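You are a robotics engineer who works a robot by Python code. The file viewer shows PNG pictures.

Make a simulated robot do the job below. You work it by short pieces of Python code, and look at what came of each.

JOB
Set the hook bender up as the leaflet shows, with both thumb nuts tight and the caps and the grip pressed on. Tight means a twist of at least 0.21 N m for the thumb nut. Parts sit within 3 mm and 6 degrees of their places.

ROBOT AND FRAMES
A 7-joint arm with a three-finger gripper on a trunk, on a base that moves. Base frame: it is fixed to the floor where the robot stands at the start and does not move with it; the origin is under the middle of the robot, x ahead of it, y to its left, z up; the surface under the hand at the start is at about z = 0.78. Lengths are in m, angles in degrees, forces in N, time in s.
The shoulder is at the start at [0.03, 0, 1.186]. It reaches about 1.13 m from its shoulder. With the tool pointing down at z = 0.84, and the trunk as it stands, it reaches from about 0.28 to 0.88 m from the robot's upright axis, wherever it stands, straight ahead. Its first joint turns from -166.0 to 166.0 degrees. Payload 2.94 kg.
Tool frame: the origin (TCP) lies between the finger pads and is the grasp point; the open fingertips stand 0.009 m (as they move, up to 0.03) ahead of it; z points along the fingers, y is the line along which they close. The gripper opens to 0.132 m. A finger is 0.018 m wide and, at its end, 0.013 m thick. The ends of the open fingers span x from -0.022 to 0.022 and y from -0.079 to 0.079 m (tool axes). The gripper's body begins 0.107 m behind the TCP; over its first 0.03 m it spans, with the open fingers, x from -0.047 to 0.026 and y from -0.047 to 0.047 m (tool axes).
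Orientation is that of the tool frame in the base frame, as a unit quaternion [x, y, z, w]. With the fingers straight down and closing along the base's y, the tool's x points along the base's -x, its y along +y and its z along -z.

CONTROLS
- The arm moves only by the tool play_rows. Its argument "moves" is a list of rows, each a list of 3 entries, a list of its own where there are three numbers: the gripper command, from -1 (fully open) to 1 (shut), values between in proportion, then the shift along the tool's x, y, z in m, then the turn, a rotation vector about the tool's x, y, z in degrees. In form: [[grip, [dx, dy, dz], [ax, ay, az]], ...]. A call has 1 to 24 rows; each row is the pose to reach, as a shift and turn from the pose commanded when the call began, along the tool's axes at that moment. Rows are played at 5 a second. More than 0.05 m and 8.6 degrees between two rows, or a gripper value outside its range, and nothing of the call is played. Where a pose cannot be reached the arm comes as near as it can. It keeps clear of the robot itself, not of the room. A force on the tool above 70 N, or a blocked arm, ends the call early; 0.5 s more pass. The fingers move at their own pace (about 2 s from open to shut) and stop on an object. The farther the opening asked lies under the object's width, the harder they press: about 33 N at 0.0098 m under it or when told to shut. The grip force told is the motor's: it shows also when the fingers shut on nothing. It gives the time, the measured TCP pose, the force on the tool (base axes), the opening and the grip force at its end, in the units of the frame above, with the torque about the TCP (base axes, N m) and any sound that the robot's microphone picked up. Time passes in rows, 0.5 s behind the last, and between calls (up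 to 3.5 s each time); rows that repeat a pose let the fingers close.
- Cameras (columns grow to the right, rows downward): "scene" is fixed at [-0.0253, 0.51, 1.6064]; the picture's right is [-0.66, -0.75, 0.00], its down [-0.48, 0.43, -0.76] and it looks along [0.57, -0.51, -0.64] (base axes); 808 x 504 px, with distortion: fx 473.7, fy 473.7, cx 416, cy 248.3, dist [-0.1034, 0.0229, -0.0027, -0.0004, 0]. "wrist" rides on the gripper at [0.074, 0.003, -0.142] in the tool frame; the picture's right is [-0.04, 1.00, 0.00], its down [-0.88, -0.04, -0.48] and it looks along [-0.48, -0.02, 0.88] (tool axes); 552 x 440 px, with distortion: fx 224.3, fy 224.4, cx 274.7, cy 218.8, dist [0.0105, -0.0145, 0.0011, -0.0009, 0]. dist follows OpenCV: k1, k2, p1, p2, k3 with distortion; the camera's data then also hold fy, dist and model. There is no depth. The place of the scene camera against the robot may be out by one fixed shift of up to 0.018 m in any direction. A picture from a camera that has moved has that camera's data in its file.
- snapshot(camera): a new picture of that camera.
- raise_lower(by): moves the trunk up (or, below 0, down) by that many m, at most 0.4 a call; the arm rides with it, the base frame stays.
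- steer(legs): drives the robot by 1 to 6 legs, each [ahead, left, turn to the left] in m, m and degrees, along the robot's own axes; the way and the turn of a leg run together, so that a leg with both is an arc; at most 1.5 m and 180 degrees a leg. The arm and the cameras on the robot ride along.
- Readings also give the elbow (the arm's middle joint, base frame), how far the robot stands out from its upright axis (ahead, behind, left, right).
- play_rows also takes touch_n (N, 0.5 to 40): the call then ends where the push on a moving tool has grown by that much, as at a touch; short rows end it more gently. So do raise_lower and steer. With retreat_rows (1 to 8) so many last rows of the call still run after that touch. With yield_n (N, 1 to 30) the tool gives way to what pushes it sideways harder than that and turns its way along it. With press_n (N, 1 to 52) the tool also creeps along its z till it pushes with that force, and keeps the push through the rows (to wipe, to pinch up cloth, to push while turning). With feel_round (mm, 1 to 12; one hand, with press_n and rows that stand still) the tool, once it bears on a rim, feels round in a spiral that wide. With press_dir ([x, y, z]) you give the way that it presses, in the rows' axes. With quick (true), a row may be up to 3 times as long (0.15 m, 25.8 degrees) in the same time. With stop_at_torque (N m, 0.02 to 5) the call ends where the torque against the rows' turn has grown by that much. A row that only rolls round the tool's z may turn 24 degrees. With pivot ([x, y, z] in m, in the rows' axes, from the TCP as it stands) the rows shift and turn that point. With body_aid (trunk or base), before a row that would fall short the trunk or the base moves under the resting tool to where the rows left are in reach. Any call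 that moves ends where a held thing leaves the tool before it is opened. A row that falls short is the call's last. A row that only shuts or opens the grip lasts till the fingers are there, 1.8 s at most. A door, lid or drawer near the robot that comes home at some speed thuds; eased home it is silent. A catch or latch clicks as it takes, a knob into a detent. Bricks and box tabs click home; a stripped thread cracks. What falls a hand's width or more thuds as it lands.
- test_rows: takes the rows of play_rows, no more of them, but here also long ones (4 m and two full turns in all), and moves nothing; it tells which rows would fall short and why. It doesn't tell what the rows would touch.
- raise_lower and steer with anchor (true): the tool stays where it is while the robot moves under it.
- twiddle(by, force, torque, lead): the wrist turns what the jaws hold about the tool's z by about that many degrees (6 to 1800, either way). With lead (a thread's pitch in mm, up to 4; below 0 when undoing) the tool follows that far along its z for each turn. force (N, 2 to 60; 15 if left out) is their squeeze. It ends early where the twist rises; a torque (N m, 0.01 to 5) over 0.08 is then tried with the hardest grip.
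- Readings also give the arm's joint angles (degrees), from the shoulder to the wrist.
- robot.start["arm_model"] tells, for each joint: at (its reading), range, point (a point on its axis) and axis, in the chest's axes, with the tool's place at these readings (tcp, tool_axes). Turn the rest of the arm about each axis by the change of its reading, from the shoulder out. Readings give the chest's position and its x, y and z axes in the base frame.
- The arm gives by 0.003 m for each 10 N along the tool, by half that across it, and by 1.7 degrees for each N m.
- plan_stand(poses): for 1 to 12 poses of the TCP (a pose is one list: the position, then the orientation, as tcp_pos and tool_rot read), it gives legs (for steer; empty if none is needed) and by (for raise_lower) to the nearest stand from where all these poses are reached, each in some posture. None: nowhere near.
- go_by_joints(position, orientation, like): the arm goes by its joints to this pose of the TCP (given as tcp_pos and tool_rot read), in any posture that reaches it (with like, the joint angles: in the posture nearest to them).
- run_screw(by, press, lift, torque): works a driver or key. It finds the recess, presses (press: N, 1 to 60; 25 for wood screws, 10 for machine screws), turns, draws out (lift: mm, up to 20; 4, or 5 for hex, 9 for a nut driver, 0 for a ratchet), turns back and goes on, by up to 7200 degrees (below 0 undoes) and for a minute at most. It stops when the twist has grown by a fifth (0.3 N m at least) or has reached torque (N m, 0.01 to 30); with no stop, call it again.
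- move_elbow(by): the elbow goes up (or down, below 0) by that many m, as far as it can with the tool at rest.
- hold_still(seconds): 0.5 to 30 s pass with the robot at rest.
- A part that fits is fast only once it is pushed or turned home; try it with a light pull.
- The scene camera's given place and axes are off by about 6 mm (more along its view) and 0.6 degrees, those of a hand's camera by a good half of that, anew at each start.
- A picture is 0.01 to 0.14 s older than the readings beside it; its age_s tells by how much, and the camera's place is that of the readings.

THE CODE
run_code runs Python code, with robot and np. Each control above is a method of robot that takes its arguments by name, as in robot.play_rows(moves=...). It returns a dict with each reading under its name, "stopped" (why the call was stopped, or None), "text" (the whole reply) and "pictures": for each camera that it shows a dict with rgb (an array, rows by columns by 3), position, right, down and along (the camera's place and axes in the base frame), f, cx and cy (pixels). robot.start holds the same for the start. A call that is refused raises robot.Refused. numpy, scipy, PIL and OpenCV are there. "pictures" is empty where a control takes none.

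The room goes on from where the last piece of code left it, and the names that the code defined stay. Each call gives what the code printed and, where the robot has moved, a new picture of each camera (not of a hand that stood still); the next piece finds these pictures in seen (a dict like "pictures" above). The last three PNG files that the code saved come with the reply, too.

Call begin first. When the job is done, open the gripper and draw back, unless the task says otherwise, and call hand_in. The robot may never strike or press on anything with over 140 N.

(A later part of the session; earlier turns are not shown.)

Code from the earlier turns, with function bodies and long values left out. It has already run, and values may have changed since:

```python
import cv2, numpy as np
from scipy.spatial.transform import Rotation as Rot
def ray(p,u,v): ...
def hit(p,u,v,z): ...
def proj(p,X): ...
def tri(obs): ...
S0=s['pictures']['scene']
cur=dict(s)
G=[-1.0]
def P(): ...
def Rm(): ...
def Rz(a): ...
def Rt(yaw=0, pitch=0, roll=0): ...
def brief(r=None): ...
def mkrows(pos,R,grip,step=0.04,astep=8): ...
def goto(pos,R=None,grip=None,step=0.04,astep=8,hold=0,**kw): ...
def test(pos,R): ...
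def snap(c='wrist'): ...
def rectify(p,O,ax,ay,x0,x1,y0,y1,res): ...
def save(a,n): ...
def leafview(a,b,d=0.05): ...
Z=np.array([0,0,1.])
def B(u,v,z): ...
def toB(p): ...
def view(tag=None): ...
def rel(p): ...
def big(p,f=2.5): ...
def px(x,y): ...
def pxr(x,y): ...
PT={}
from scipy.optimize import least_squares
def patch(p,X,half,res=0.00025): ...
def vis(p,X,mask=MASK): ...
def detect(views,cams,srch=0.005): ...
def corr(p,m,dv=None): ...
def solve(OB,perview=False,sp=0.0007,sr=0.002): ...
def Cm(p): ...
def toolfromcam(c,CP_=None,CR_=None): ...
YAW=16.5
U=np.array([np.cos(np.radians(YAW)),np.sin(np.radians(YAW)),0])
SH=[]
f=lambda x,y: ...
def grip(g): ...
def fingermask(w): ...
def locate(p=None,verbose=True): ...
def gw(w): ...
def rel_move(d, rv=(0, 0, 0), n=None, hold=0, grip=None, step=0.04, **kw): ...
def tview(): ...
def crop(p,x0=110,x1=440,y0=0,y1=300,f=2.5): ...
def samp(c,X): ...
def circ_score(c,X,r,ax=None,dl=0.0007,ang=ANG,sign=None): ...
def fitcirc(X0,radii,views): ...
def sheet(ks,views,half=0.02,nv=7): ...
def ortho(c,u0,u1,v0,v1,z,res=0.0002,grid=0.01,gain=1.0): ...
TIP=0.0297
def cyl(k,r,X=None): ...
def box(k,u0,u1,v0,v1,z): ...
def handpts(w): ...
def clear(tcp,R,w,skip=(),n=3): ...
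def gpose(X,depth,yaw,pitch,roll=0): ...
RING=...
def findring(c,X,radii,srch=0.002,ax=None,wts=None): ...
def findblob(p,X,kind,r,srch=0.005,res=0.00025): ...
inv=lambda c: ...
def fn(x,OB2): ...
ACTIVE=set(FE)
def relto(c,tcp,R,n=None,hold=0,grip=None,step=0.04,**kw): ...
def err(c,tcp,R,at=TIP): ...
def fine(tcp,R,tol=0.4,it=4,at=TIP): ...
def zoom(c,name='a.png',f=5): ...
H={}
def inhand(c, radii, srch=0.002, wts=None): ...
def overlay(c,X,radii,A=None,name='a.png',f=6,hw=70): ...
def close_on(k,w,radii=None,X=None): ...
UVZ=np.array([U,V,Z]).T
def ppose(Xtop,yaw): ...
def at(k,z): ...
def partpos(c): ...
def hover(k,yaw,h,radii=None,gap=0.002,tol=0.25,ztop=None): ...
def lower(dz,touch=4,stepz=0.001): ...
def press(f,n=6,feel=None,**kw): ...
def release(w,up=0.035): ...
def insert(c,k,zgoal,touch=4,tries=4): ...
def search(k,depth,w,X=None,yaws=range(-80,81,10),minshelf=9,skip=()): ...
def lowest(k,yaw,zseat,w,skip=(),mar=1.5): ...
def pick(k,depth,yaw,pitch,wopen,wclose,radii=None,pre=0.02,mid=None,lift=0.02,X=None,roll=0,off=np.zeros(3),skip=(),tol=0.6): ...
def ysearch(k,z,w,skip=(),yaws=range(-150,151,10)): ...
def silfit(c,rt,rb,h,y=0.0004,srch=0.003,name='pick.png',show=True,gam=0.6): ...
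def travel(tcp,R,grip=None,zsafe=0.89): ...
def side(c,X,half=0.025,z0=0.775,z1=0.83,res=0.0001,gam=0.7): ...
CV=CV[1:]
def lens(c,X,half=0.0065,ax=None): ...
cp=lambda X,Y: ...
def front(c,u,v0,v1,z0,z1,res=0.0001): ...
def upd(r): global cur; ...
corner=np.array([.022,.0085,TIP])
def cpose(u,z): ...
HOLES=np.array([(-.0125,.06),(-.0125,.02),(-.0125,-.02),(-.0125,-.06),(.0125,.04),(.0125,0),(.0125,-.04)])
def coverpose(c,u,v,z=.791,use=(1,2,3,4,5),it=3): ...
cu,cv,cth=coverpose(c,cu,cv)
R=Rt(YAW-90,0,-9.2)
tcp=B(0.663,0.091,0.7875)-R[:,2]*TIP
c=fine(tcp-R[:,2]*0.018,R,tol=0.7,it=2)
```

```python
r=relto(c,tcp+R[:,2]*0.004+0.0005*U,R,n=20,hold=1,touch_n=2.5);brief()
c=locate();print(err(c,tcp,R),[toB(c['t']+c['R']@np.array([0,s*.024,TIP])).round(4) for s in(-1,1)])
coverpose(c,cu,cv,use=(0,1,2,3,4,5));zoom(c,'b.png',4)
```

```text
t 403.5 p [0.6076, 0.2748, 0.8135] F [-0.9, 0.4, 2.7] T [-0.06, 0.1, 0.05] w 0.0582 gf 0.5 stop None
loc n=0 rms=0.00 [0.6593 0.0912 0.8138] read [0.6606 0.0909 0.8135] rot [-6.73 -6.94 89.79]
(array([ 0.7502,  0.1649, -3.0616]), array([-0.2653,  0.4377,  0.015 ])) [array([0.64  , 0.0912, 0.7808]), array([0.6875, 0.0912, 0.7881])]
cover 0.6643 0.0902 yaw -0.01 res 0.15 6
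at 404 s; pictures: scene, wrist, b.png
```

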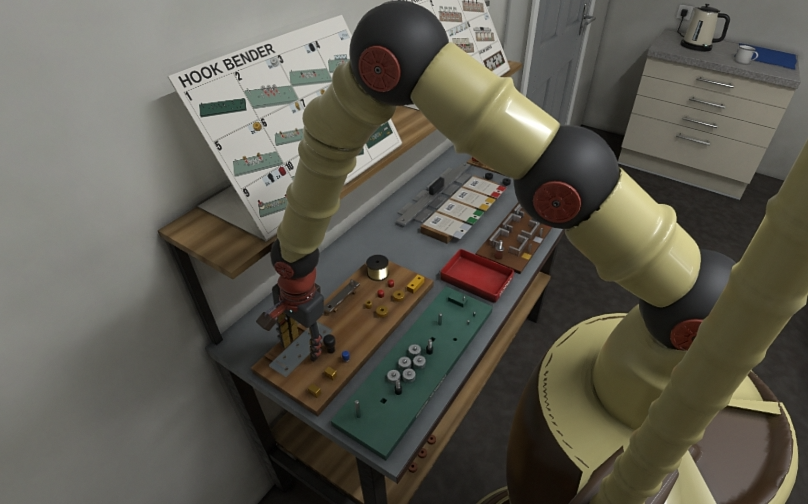

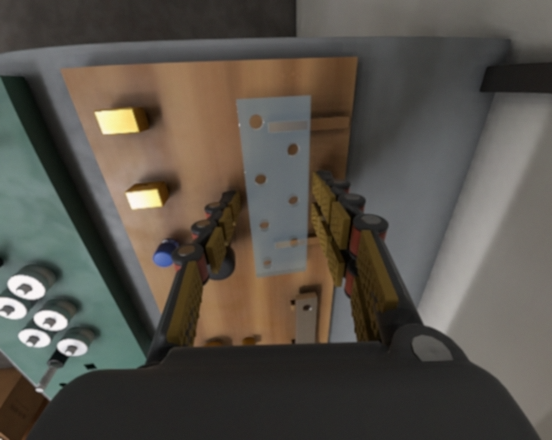

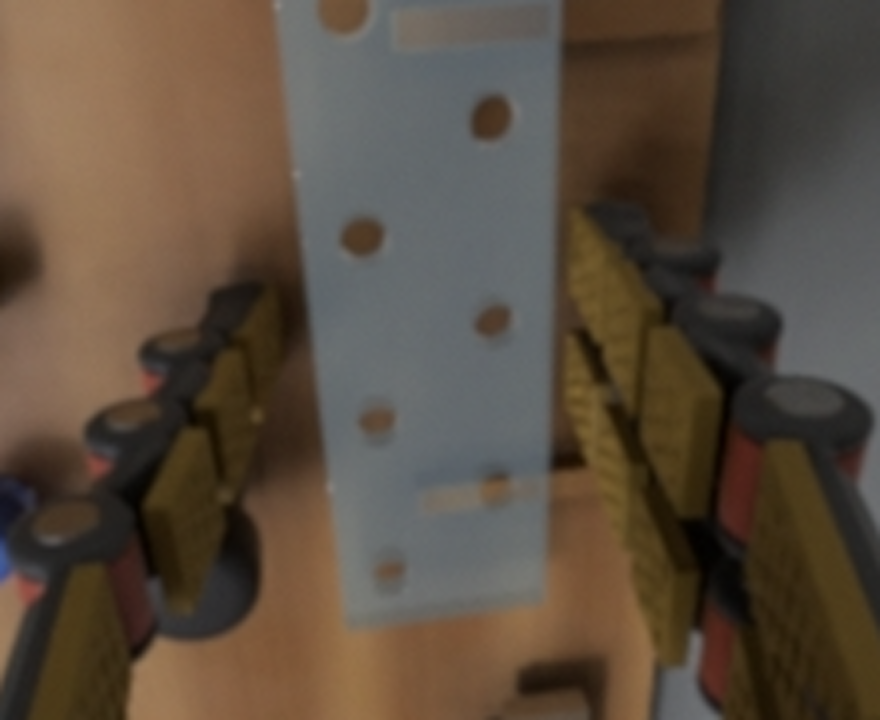

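```python
rel_move(-Rm()[:,2]*0.0012,hold=1)
c=close_on('cover',0.040,None,B(0.6643,0.0902,0.791))
cu,cv,cth=coverpose(c,0.6643,0.0902,use=(0,1,2,3,4,5))
H['p']=c['R'].T@(B(cu,cv,.791)-c['t']);H['R']=c['R'].T@UVZ@Rz(np.degrees(cth))
r=rel_move(-Rm()[:,2]*0.015-0.002*U,n=5,hold=2,touch_n=6);brief();c=locate()
def lens2(c,X,ax,sign=None):
    a,b=ax;g=np.arange(-.0065,.00651,0.00025);xx,yy=np.meshgrid(g,g);Q=X+xx.reshape(-1,1)*a+yy.reshape(-1,1)*b
    I=samp(c,Q);rr=np.hypot(xx,yy).ravel();bg=np.median(I[(rr>0.0052)&(rr<0.0065)],0)
    f=np.linalg.norm(I-bg,axis=1)*(rr<0.0052);f=np.clip(f-0.45*f.max(),0,None)
    return (Q*f[:,None]).sum(0)/f.sum()
def coverhand(c,use=(0,1,2,3,4,5,6),name='a.png'):
    for it in range(3):
        X0=c['t']+c['R']@H['p'];A=c['R']@H['R'];L=np.c_[HOLES,np.zeros(7)][list(use)]
        uv=np.array([proj(c,lens2(c,X0+A@l,(A[:,0],A[:,1])))[0] for l in L])
        def fn(x):
            A2=A@Rot.from_rotvec(x[3:]).as_matrix();return np.r_[((proj(c,X0+A@x[:3]+L@A2.T)-uv)/0.15).ravel(),x[:3]/0.003,x[3:]/np.radians(5)]
        r=least_squares(fn,np.zeros(6),x_scale=0.001,loss='soft_l1');x=r.x
        H['p']=H['p']+H['R']@x[:3];H['R']=H['R']@Rot.from_rotvec(x[3:]).as_matrix()
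    sd=np.sqrt(np.diag(np.linalg.inv(r.jac.T@r.jac)))
    print('cover in hand',np.round(H['p']*1e3,2),'rot',np.round(Rot.from_matrix(Rt(YAW-90)@H['R']@UVZ.T).as_rotvec(degrees=True)@UVZ,2),'res',np.round(r.fun[:-6]*.15,2),'sd',np.round(sd[:3]*1e3,2),np.round(np.degrees(sd[3:]),2))
    drawcover(c,name)
def drawcover(c,name='a.png'):
    X0=c['t']+c['R']@H['p'];A=c['R']@H['R'];f=4
    im=cv2.resize(c['rgb'][60:310,170:390],None,fx=f,fy=f,interpolation=cv2.INTER_CUBIC)
    pts=[X0+A@np.r_[h,0] for h in HOLES]+[X0+A@np.array([a*.024,b*.074,z]) for a in(-1,1) for b in np.linspace(-1,1,9) for z in(.003,)]
    for q in proj(c,np.array(pts)): cv2.circle(im,(int(round((q[0]-170+.5)*f-.5)),int(round((q[1]-60+.5)*f-.5))),2,(0,255,0),-1)
    save(im,name)
print(np.round(H['p']*1e3,2),np.round(Rot.from_matrix(Rt(YAW-90)@H['R']@UVZ.T).as_rotvec(degrees=True)@UVZ,2))
H0=dict(H);coverhand(c,use=(0,1,2,3,4,5))
```

```text
t 406.3 p [0.6075, 0.2753, 0.8138] F [-0.6, -0.1, -0.4] T [0.0, -0.01, -0.02] w 0.0479 gf 19.9 stop None
loc n=0 rms=0.00 [0.6597 0.0918 0.8144] read [0.6607 0.0914 0.8138] rot [-6.5  -7.47 89.76]
  expected mm [-1.3   0.91 23.84]
cover 0.6633 0.0905 yaw 0.02 res 0.18 6
t 407.9 p [0.6014, 0.273, 0.8291] F [-0.4, -0.6, -0.2] T [-0.02, 0.0, 0.01] w 0.0479 gf 20.1 stop None
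loc n=2 rms=0.12 [0.6545 0.0921 0.8289] read [0.6542 0.091  0.8291] rot [-6.55 -7.51 89.7 ]
[-1.02 -0.06 23.68] [ 0.62  8.9  -0.02]
cover in hand [-1.14 -0.1  24.35] rot [ 0.06  8.96 -0.01] res [-0.08  0.07 -0.08 -0.32  0.26  0.17 -0.15 -0.01  0.12  0.07  0.02 -0.14] sd [0.1  0.16 0.56] [0.63 1.39 0.11]
at 408 s; pictures: scene, wrist, a.png
```

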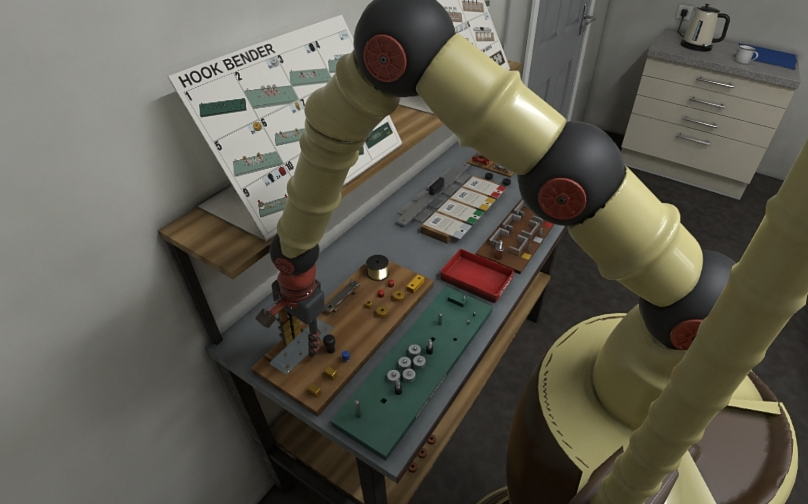

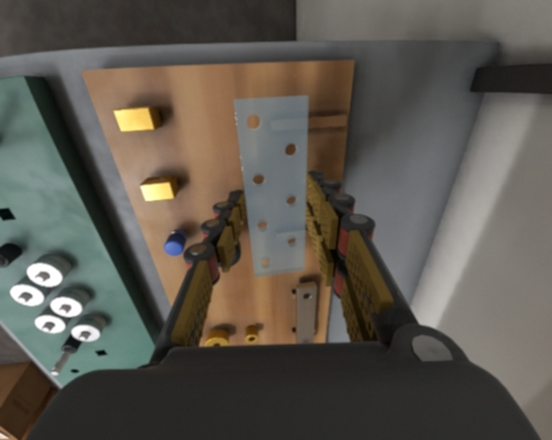

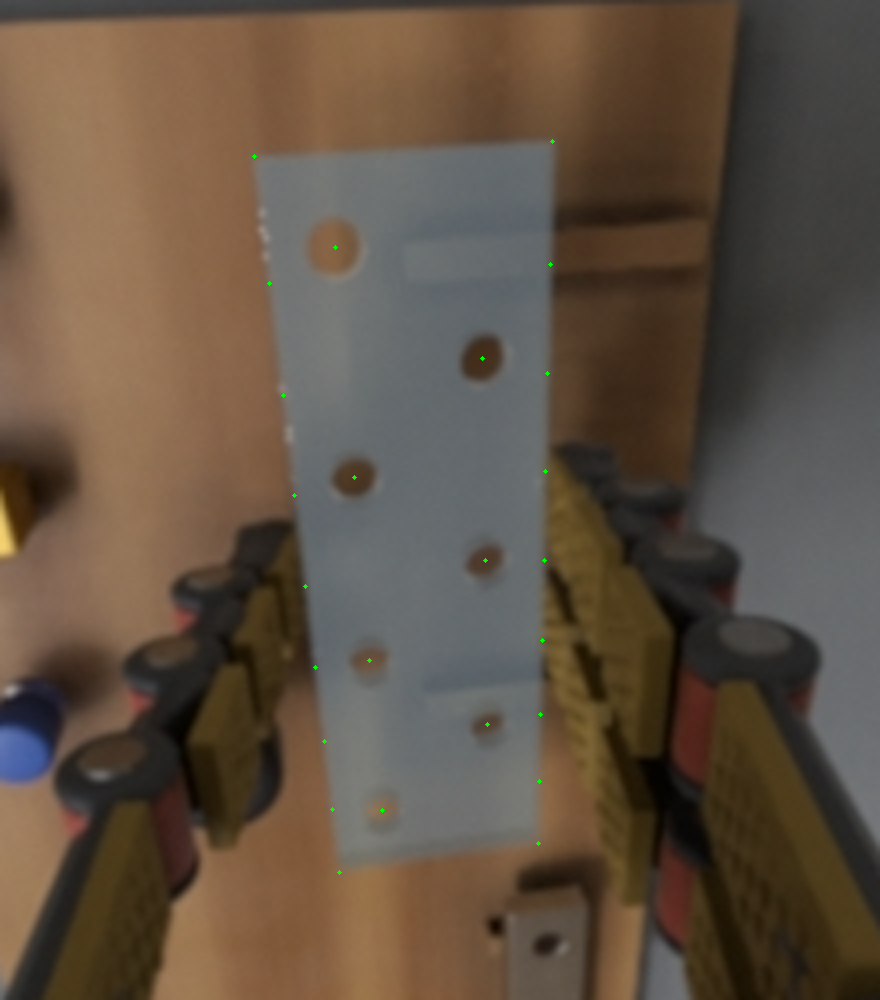

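```python
H['R']=H0['R'];H['p']=(H['p']+H0['p'])/2
r=rel_move(-Rm()[:,2]*0.02-0.004*U,n=4,touch_n=8)
r=rel_move(Z*0.025-0.012*U,n=4,touch_n=8);brief()
PT['cov']=B(.4441,.0009,.8245)
tcp,R=ppose(at('cov',0.852),0);goto(tcp,R,step=0.02,hold=1)
tcp,R=ppose(at('cov',0.830),0);goto(tcp,R,step=0.005,hold=2)
ACTIVE-={'r1','r2','r3','r4','r5','studL','studR'}
c=locate();Hk=dict(H);coverhand(c,name='b.png');H.update(Hk)
tcp,R=ppose(PT['cov'],0);relto(c,tcp,R,n=3,hold=3,touch_n=3)
c=fine(tcp,R,tol=0.3,it=4);drawcover(c)
```

```text
t 410.9 p [0.5837, 0.2672, 0.874] F [0.0, -0.5, -0.6] T [0.02, 0.03, -0.02] w 0.0479 gf 19.4 stop None
loc n=7 rms=0.14 [0.4403 0.0023 0.8551] read [0.4394 0.0023 0.8541] rot [-6.83 -7.53 90.19]
cover in hand [-0.95  0.76 21.26] rot [ 2.12 14.26 -0.78] res [-0.09  0.17  0.6  -0.59  0.03  0.48 -0.19 -0.06 -0.09 -2.01  1.14  0.24 -0.06 -0.04] sd [0.19 0.26 0.76] [0.6  0.8  0.15]
  n 7 err mm [-0.65 -0.11  0.66] deg [ 0.26 -0.14  0.14]
  n 6 err mm [0.16 0.51 0.17] deg [-0.13  0.19  0.13]
  n 7 err mm [ 0.06  0.06 -0.37] deg [-0.19  0.3   0.12]
at 418 s; pictures: scene, wrist, b.png, a.png
```

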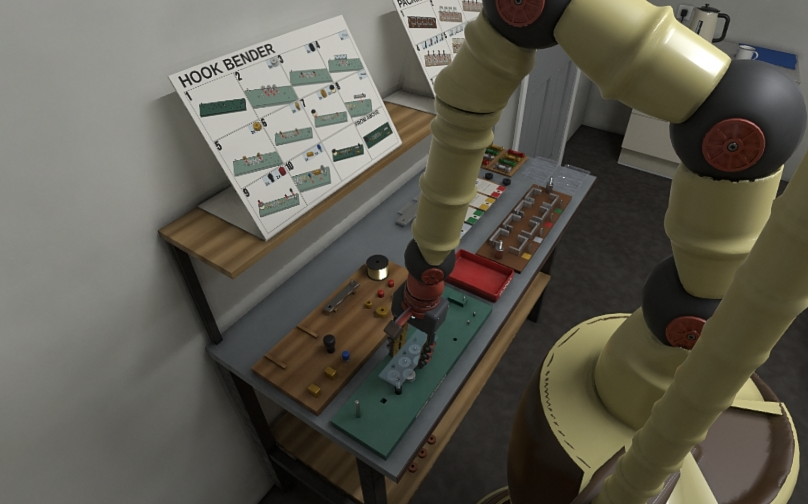

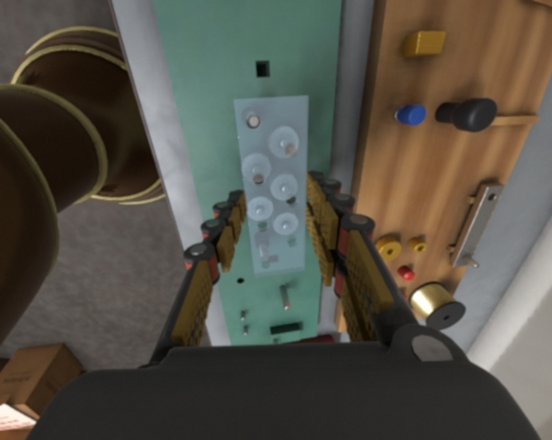

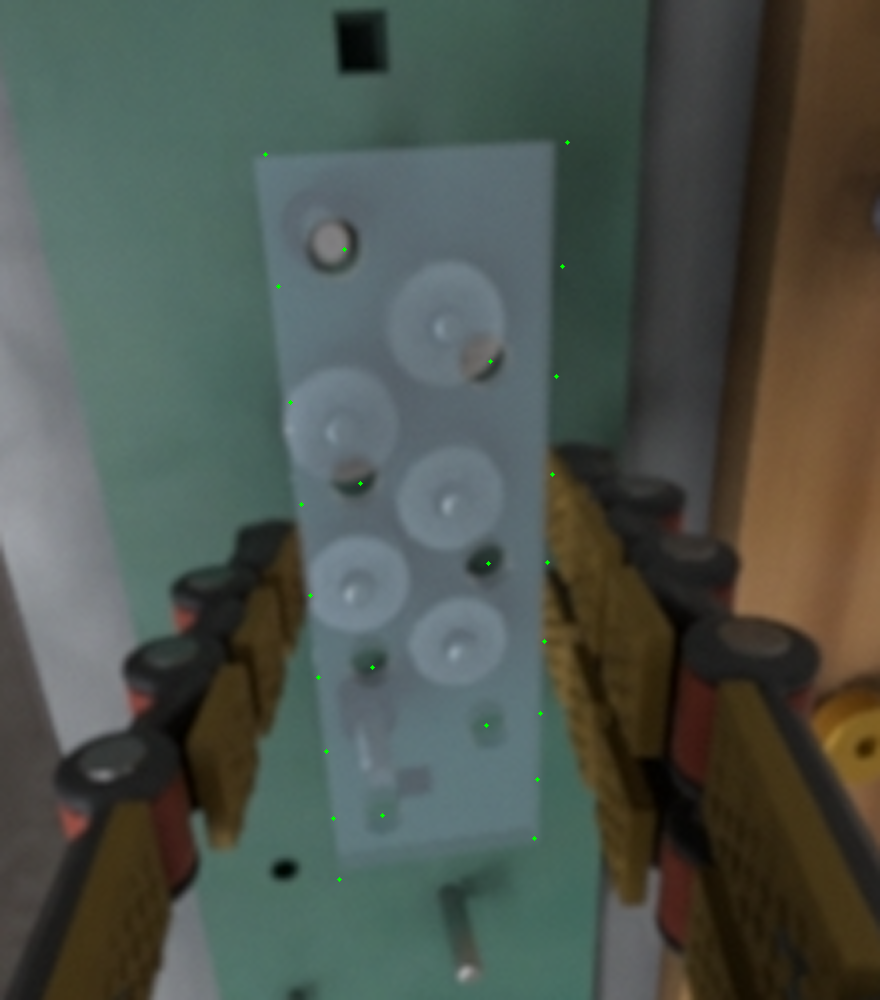

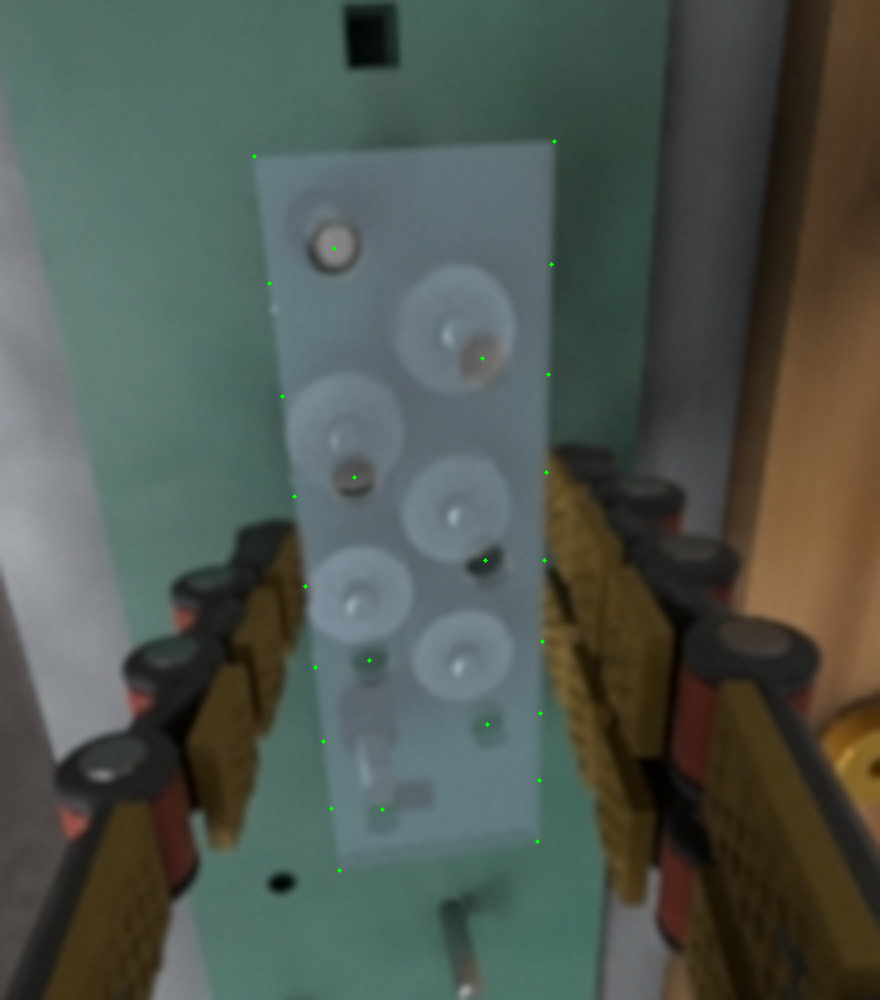

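```python
c=insert(c,'cov',0.812,touch=3.5,tries=3);print(err(c,*ppose(at('cov',.812),0)));drawcover(c)
```

```text
t 421.2 p [0.4218, 0.1271, 0.8345] F [0.1, -0.1, -0.2] T [-0.02, -0.03, -0.01] w 0.0479 gf 20.1 stop None
  part top [0.4438 0.0014 0.8112] n 5
(array([-0.337 ,  0.488 , -0.7833]), array([-0.2156,  0.376 ,  0.0914]))
at 421 s; pictures: scene, wrist, a.png
```

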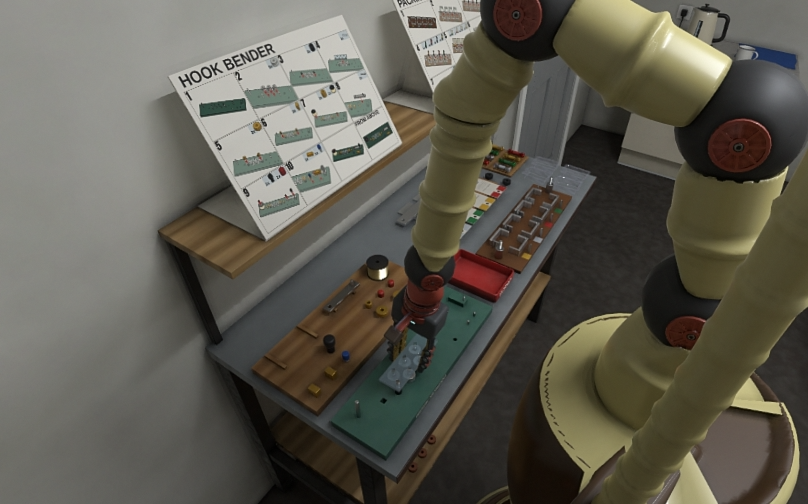

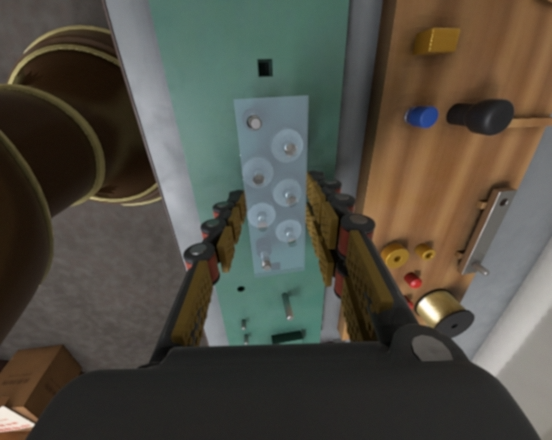

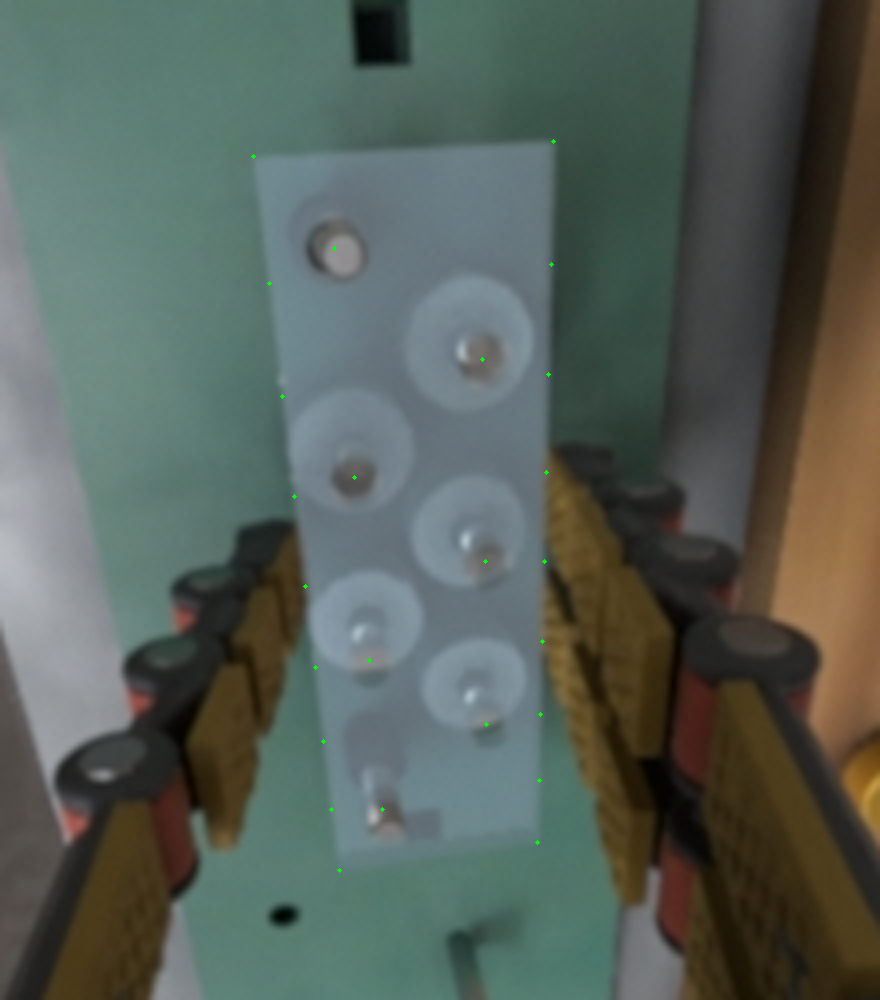

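```python
c=insert(c,'cov',0.7972,touch=3.5,tries=3);print(err(c,*ppose(at('cov',.798),0)));drawcover(c)
```

```text
t 424.8 p [0.4218, 0.1266, 0.8208] F [0.8, 0.0, 1.1] T [0.06, 0.03, 0.01] w 0.0479 gf 19.2 stop None
  part top [0.4448 0.0007 0.7977] n 5
(array([ 0.6392, -0.1786, -0.2692]), array([-0.1629,  0.3595,  0.1072]))
at 425 s; pictures: scene, wrist, a.png
```

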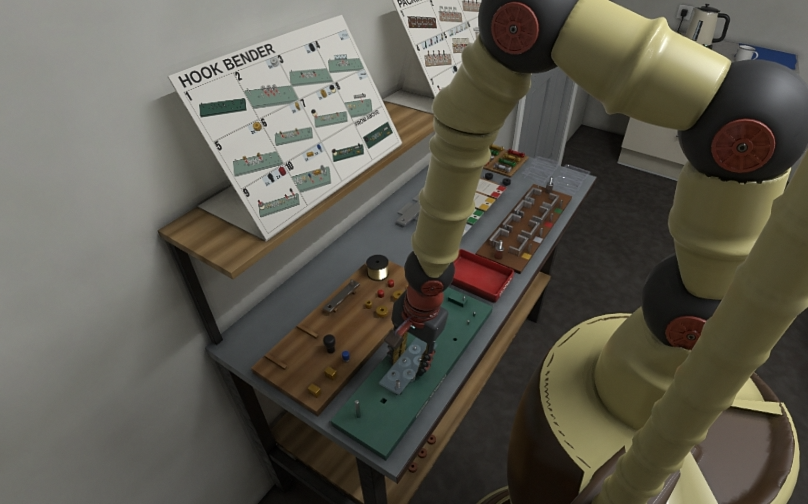

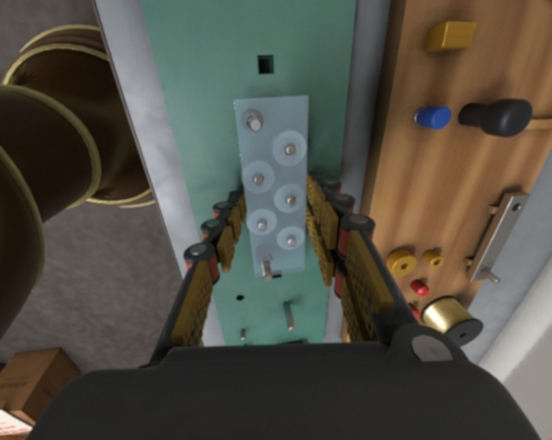

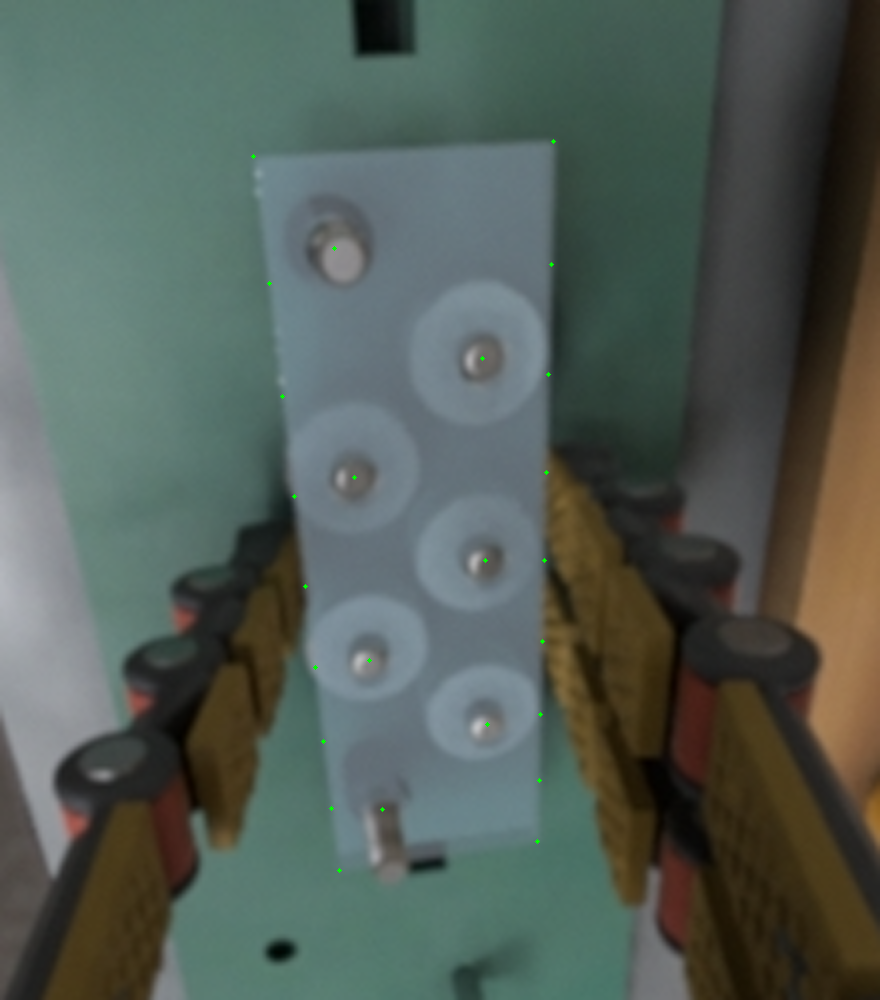

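```python
c=lower(0.003,touch=3)
release(0.060,up=0.045)
box('cover_',.42,.468,-.073,.075,.8012)
for k in('NA','NB'): search(k,.008,.038)
```

```text
t 426.0 p [0.4204, 0.1268, 0.8222] F [1.0, 0.6, 2.1] T [0.04, 0.03, 0.02] w 0.0479 gf 19.7 stop stopped in row 3: the force on the tool changed by as much as was asked; the commanded pose now lies on the row's line, as far along as the tool got
  part top [0.4443 0.001  0.798 ] n 5
t 429.4 p [0.4146, 0.1247, 0.8653] F [-0.1, -0.3, 1.1] T [-0.01, 0.04, 0.0] w 0.0606 gf 0.0 stop None
NA (30, np.float64(0.0), ([(16.2, 'NB'), (16.4, 'capA')], 'floor', 7.7, 'shelf', 39.5))
NA (20, np.float64(0.0), ([(12.4, 'NB'), (16.2, 'capA')], 'floor', 7.7, 'shelf', 39.5))
NA (0, np.float64(0.0), ([(11.9, 'NB'), (21.7, 'bush')], 'floor', 7.7, 'shelf', 39.5))
NA (40, np.float64(0.0), ([(11.9, 'bush'), (17.0, 'capA')], 'floor', 7.7, 'shelf', 39.5))
NB (30, np.float64(0.0), ([(6.8, 'NA'), (8.2, 'Y')], 'floor', 7.8, 'shelf', 43.6))
NB (60, np.float64(0.0), ([(6.5, 'capB'), (16.3, 'capA')], 'floor', 7.8, 'shelf', 43.6))
NB (50, np.float64(0.0), ([(6.3, 'capB'), (14.7, 'NA')], 'floor', 7.8, 'shelf', 43.6))
NB (80, np.float64(0.0), ([(6.1, 'capA'), (7.3, 'capB')], 'floor', 7.8, 'shelf', 43.6))
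at 429 s; pictures: scene, wrist
```

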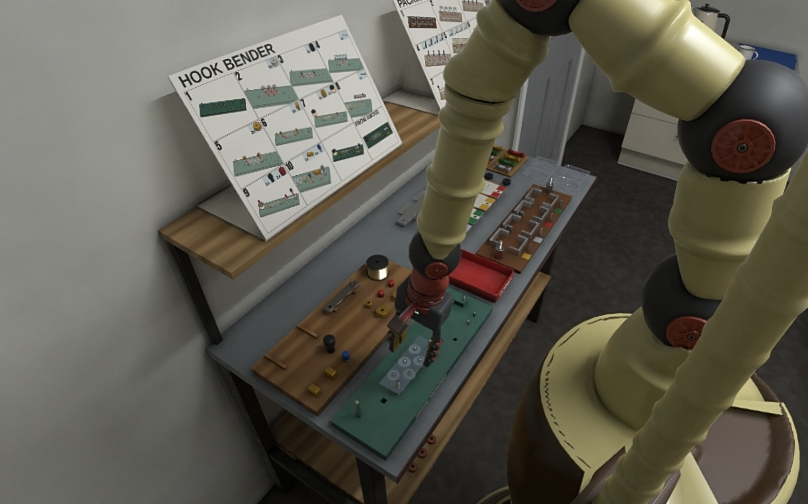

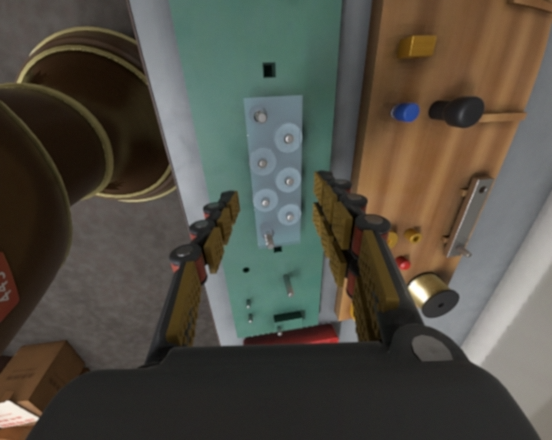

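```python
save(np.hstack([side(CV[3],PT['NA'],z0=.77,z1=.815),side(SH[0],PT['NA'],z0=.77,z1=.815),side(S0,PT['NA'],z0=.76,z1=.805)]),'b.png')
c=pick('NA',.010,0,0,.038,.020,RING['NA'])
```

```text
Traceback (most recent call last):
  File "code57", line 2, in <module>
    save(np.hstack([side(CV[3],PT['NA'],z0=.77,z1=.815),side(SH[0],PT['NA'],z0=.77,z1=.815),side(S0,PT['NA'],z0=.76,z1=.805)]),'b.png')
         ~~~~~~~~~^^^^^^^^^^^^^^^^^^^^^^^^^^^^^^^^^^^^^^^^^^^^^^^^^^^^^^^^^^^^^^^^^^^^^^^^^^^^^^^^^^^^^^^^^^^^^^^^^^^^^^^^^^^^
ValueError: all the input array dimensions except for the concatenation axis must match exactly, but along dimension 0, the array at index 0 has size 450 and the array at index 2 has size 451
at 429 s; pictures: none, as the robot has not moved
```

```python
save(np.hstack([side(q,PT['NA'],z0=.765,z1=.815) for q in(CV[3],SH[0],S0)]),'b.png')
c=pick('NA',.010,0,0,.038,.020,RING['NA'])
```

```text
NA ([(11.5, 'NB'), (21.7, 'bush'), (23.2, 'capA')], 'floor', 5.7, 'shelf', 39.5)
  n 5 err mm [-1.55  0.66  0.68] deg [-0.1  -0.13  0.06]
  n 5 err mm [ 0.59  0.2  -0.34] deg [-0.13 -0.14  0.06]
  n 5 err mm [ 0.74 -1.49 -0.16] deg [ 0.05 -0.03 -0.15]
  n 5 err mm [ 0.1  -0.06  0.26] deg [ 0.14  0.03 -0.18]
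  at grasp (array([ 0.2603, -0.0096,  0.4154]), array([ 0.1719, -0.0548, -0.1429]))
t 442.1 p [0.5844, 0.0777, 0.8169] F [0.2, -0.3, -0.7] T [0.02, -0.02, -0.01] w 0.0264 gf 17.6 stop None
loc n=4 rms=0.04 [ 0.581  -0.0907  0.8164] read [ 0.5824 -0.0915  0.8169] rot [-0.09 -0.03 -0.08]
  expected mm [ 0.49 -0.18 20.29]
  in hand mm [ 0.49  0.7  20.29] score 12.3
t 443.5 p [0.5835, 0.0767, 0.8354] F [0.6, -0.2, -1.4] T [-0.04, -0.02, 0.01] w 0.0264 gf 16.9 stop None
  in hand mm [ 0.52  0.66 20.29] score 12.4
at 444 s; pictures: scene, wrist, b.png, pick.png
```

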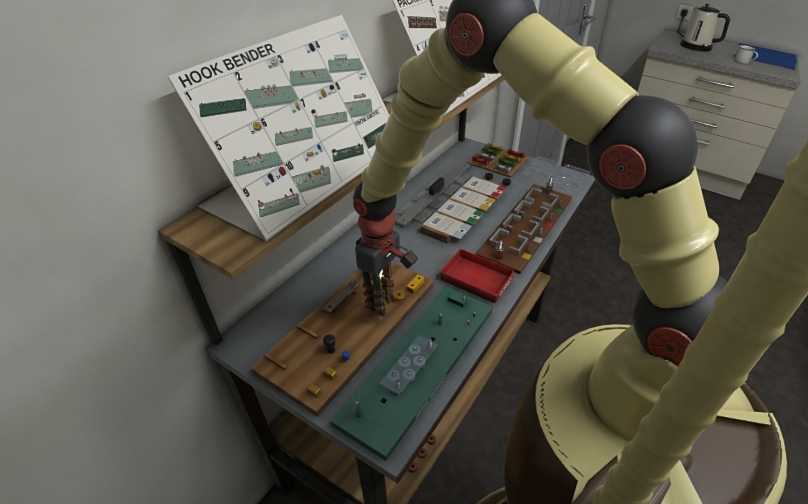

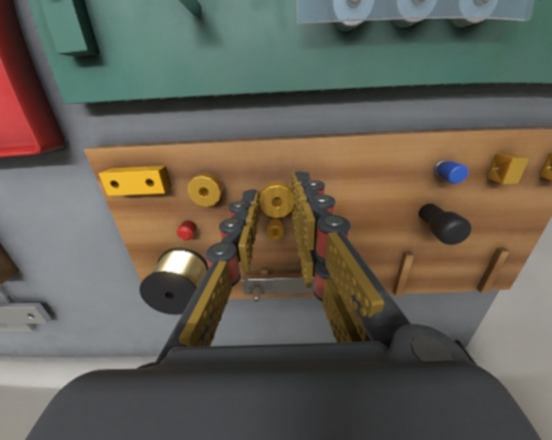

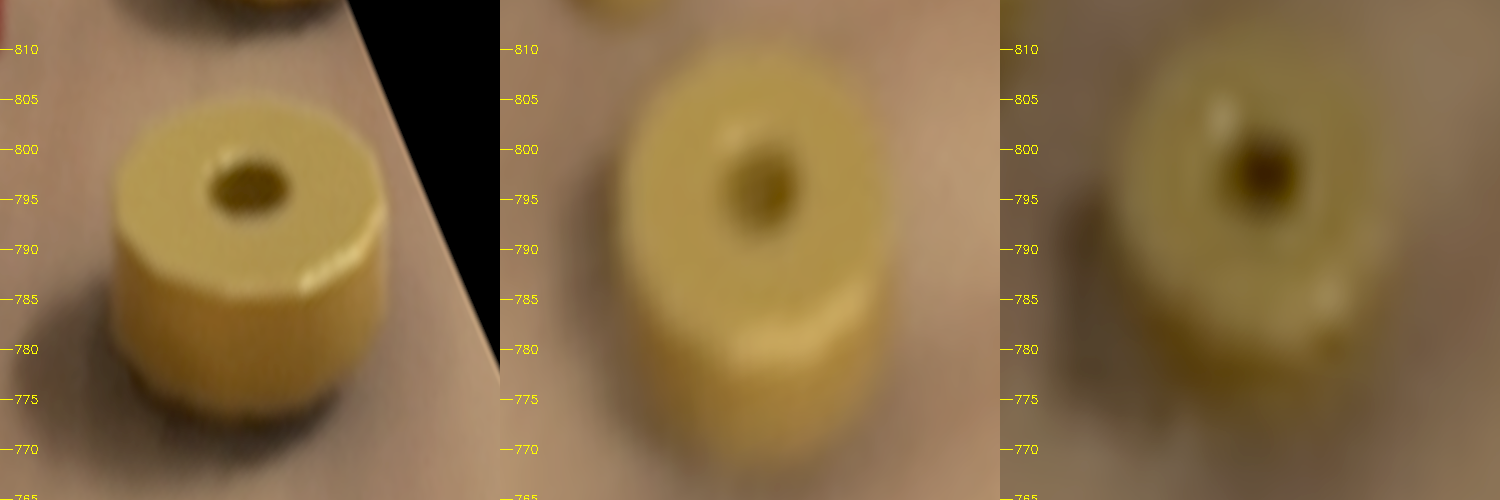

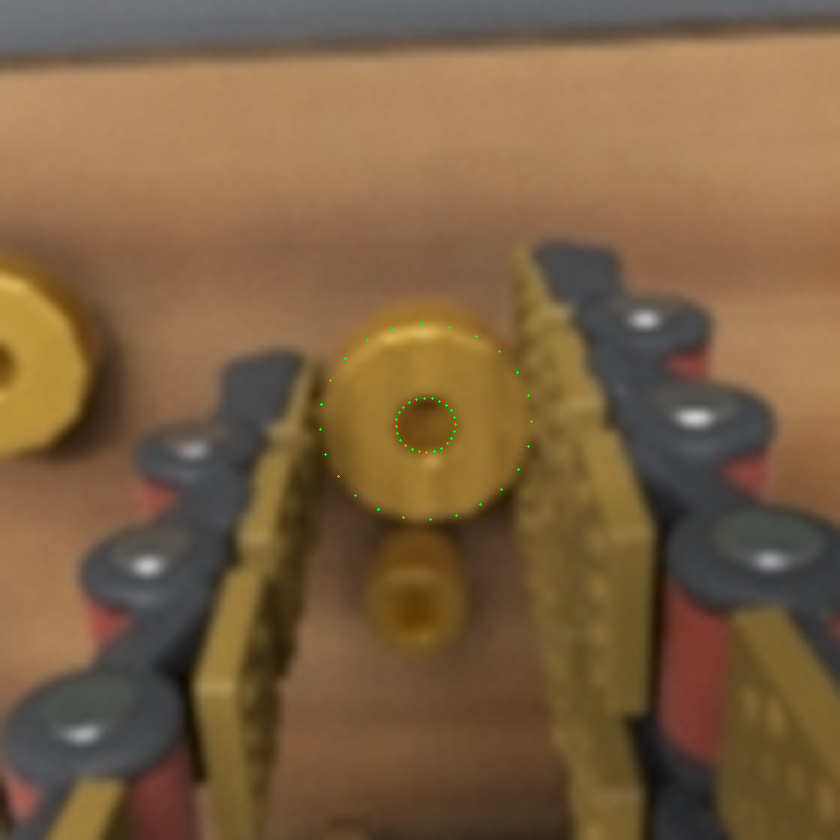

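```python
PT['sL']=B(.4316,.0608,.819);PT['sR']=B(.4317,-.059,.819)
c=hover('sL',100,.016,RING['NA'],tol=0.3)
c=insert(c,'sL',0.825,touch=3,tries=2);overlay(c,c['t']+c['R']@H['p'],RING['NA'],c['R']@H['R']);print(cur['text'])
```

```text
in hand mm [-0.35  0.61 20.29] score 8.5
  n 0 err mm [ 0.24 -0.8  -0.29] deg [ 0.15  0.09 -0.08]
  n 0 err mm [-0.31 -0.81  0.15] deg [ 0.04  0.1  -0.06]
  n 0 err mm [ 0.39 -0.55  0.43] deg [-0.32 -0.16  0.42]
  n 0 err mm [ 0.53  0.65 -0.66] deg [ 0.37 -0.14 -0.13]
  n 0 err mm [-0.09  0.39  0.06] deg [-0.1   0.24 -0.11]
t 456.1 p [0.3987, 0.1815, 0.8441] F [-0.1, 0.1, -0.8] T [-0.07, 0.05, -0.01] w 0.0264 gf 17.0 stop None
  part top [0.4322 0.0617 0.8239] n 0
clock: 456.1
tcp_pos: [0.3987, 0.1815, 0.8441]
tool_rot: [0.851, -0.525, -0.003, 0.003]
wrist_force: [-0.1, 0.1, -0.8]
wrist_torque: [-0.07, 0.05, -0.01]
gripper_width: 0.0264
grasp_force: 17.0
joint angles: [-26.2, 17.1, 32.4, 115.9, 0.5, 14.7, -90.8]
elbow: [0.2656, 0.1157, 1.506]
joints allow a turn about the tool's z of: [260.0, -80.0]
trunk travel left (down, up): [-0.242, 0.298]
robot x, y, heading: [0.0002, 0.0033, -0.1]
stands out: [0.461, 0.27, 0.278, 0.27]
chest position: [0.0053, 0.0021, 1.176]
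chest axes: [[1.0, 0.0, -0.0036], [0.0, 1.0, -0.0025], [0.0036, 0.0025, 1.0]]
at 456 s; pictures: scene, wrist, a.png
```

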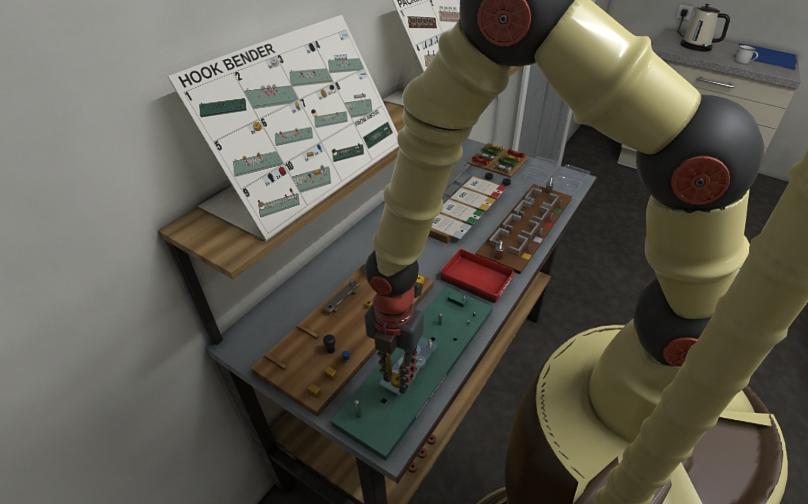

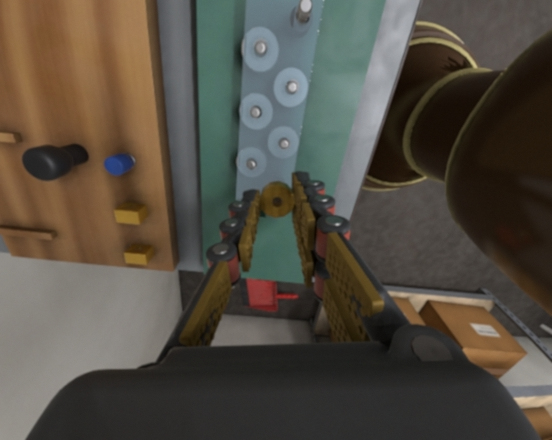

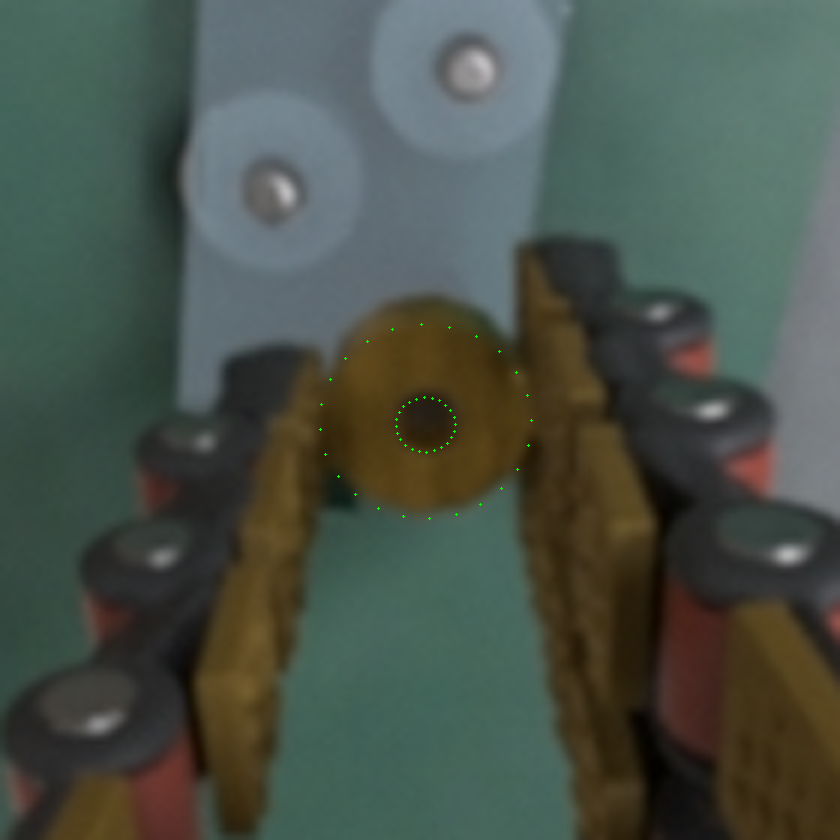

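```python
ACTIVE|={'r1','r2','r3','r4','r5'};H['p'][:2]=[0.0005,0.00066]
c=locate();print(partpos(c))
tcp,R=ppose(at('sL',partpos(c)[2]),100);c=fine(tcp,R,tol=0.3,it=2,at=0.03)
c=lower(0.009,touch=3);overlay(c,c['t']+c['R']@H['p'],RING['NA'],c['R']@H['R'])
```

```text
loc n=3 rms=0.17 [0.434  0.0614 0.8439] read [0.4338 0.0608 0.8441] rot [  -0.44    0.31 -100.06]
[0.4333 0.0608 0.8236]
  n 3 err mm [1.65 0.02 0.07] deg [-0.09  0.37 -0.02]
  n 3 err mm [ 0.28 -0.26  0.12] deg [-0.15 -0.44 -0.15]
t 458.5 p [0.3974, 0.1814, 0.8412] F [2.1, 3.5, -1.2] T [0.09, -0.04, 0.01] w 0.0264 gf 17.8 stop stopped in row 5: the force on the tool changed by as much as was asked; the commanded pose now lies on the row's line, as far along as the tool got
  part top [0.4327 0.061  0.8204] n 3
at 458 s; pictures: scene, wrist, a.png
```

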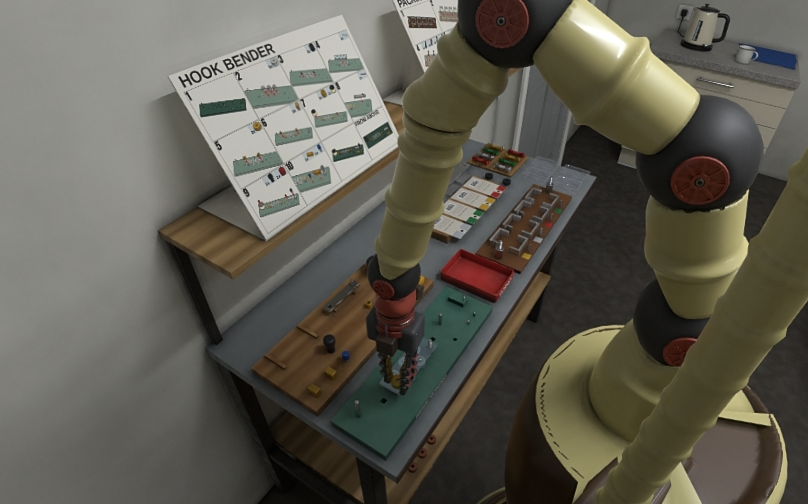

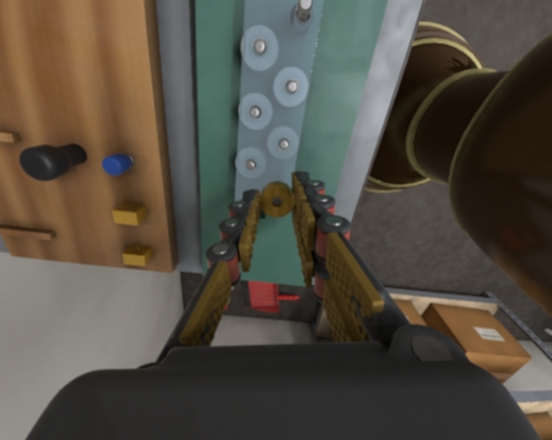

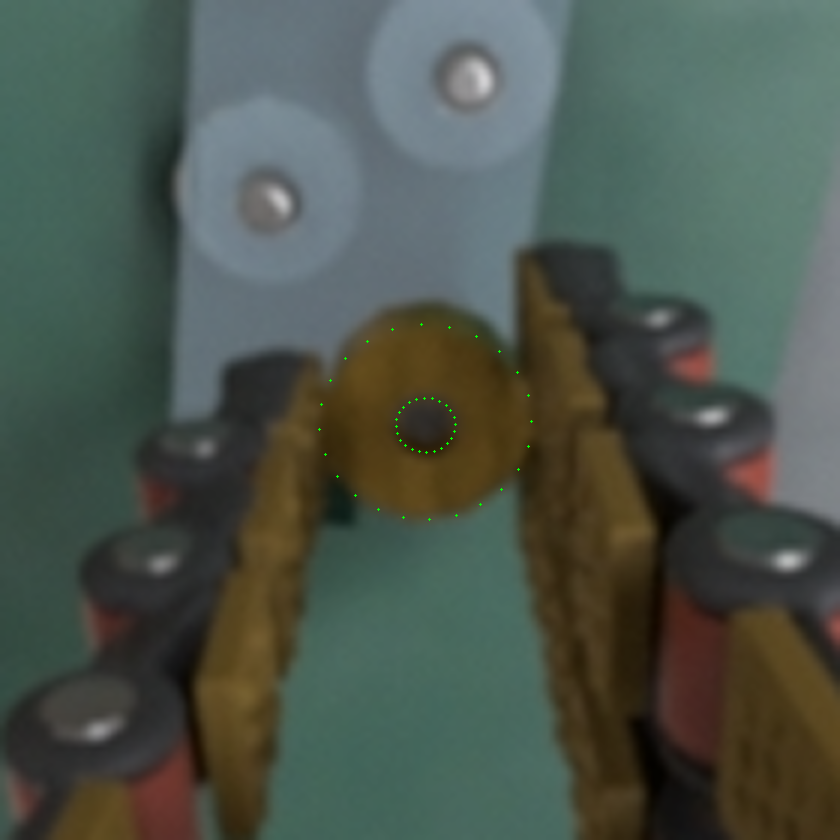

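```python
def relax(n=3,thr=1.2):
    for i in range(n):
        upd(robot.hold_still(seconds=0.8));F=np.array(cur['mean force']);print('  F',toB(F).round(1))
        if np.hypot(*F[:2])<thr: break
        rel_move(np.r_[F[:2],0]*0.00016,hold=1)
relax()
c=lower(0.003,touch=4)
def turn(a,step=20,**kw):
    n=int(np.ceil(abs(a)/step));lead=kw.pop('lead',0)
    r=upd(robot.play_rows(moves=[[float(G[0]),[0,0,lead*a*i/n/360],[0,0,a*i/n]] for i in range(1,n+1)],**kw));brief();return r
r=turn(170,step=12,press_n=4,stop_at_torque=0.15);c=locate();print(partpos(c));print(cur['text'])
```

```text
F [ 2.2  2.5 -1.8]
  F [ 2.   2.4 -1.7]
  F [ 2.4  2.7 -1.6]
t 463.4 p [0.3975, 0.1815, 0.8412] F [0.6, -0.1, -1.4] T [-0.02, -0.03, 0.03] w 0.0264 gf 16.5 stop stopped in row 3: the force on the tool changed by as much as was asked; the commanded pose now lies on the row's line, as far along as the tool got
  part top [0.4327 0.0609 0.8202] n 3
t 466.9 p [0.3954, 0.1805, 0.8408] F [1.3, -11.6, 3.0] T [-0.31, -0.03, -0.01] w 0.0264 gf 17.6 stop None
loc n=4 rms=0.26 [0.4313 0.0606 0.8409] read [0.4304 0.0608 0.8408] rot [ 0.3  -0.41 69.45]
[0.4318 0.0611 0.8206]
clock: 466.9
tcp_pos: [0.3954, 0.1805, 0.8408]
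tool_rot: [0.447, 0.894, -0.002, 0.004]
wrist_force: [1.3, -11.6, 3.0]
wrist_torque: [-0.31, -0.03, -0.01]
gripper_width: 0.0264
grasp_force: 17.6
joint angles: [-26.7, 16.6, 34.2, 115.2, -2.3, 13.8, 82.0]
elbow: [0.2651, 0.1168, 1.5015]
joints allow a turn about the tool's z of: [90.0, -250.0]
trunk travel left (down, up): [-0.242, 0.298]
robot x, y, heading: [0.0002, 0.0033, -0.1]
stands out: [0.457, 0.27, 0.275, 0.27]
chest position: [0.0038, 0.0015, 1.1781]
chest axes: [[1.0, 0.0, -0.0037], [0.0, 1.0, -0.0009], [0.0037, 0.0009, 1.0]]
at 467 s; pictures: scene, wrist
```

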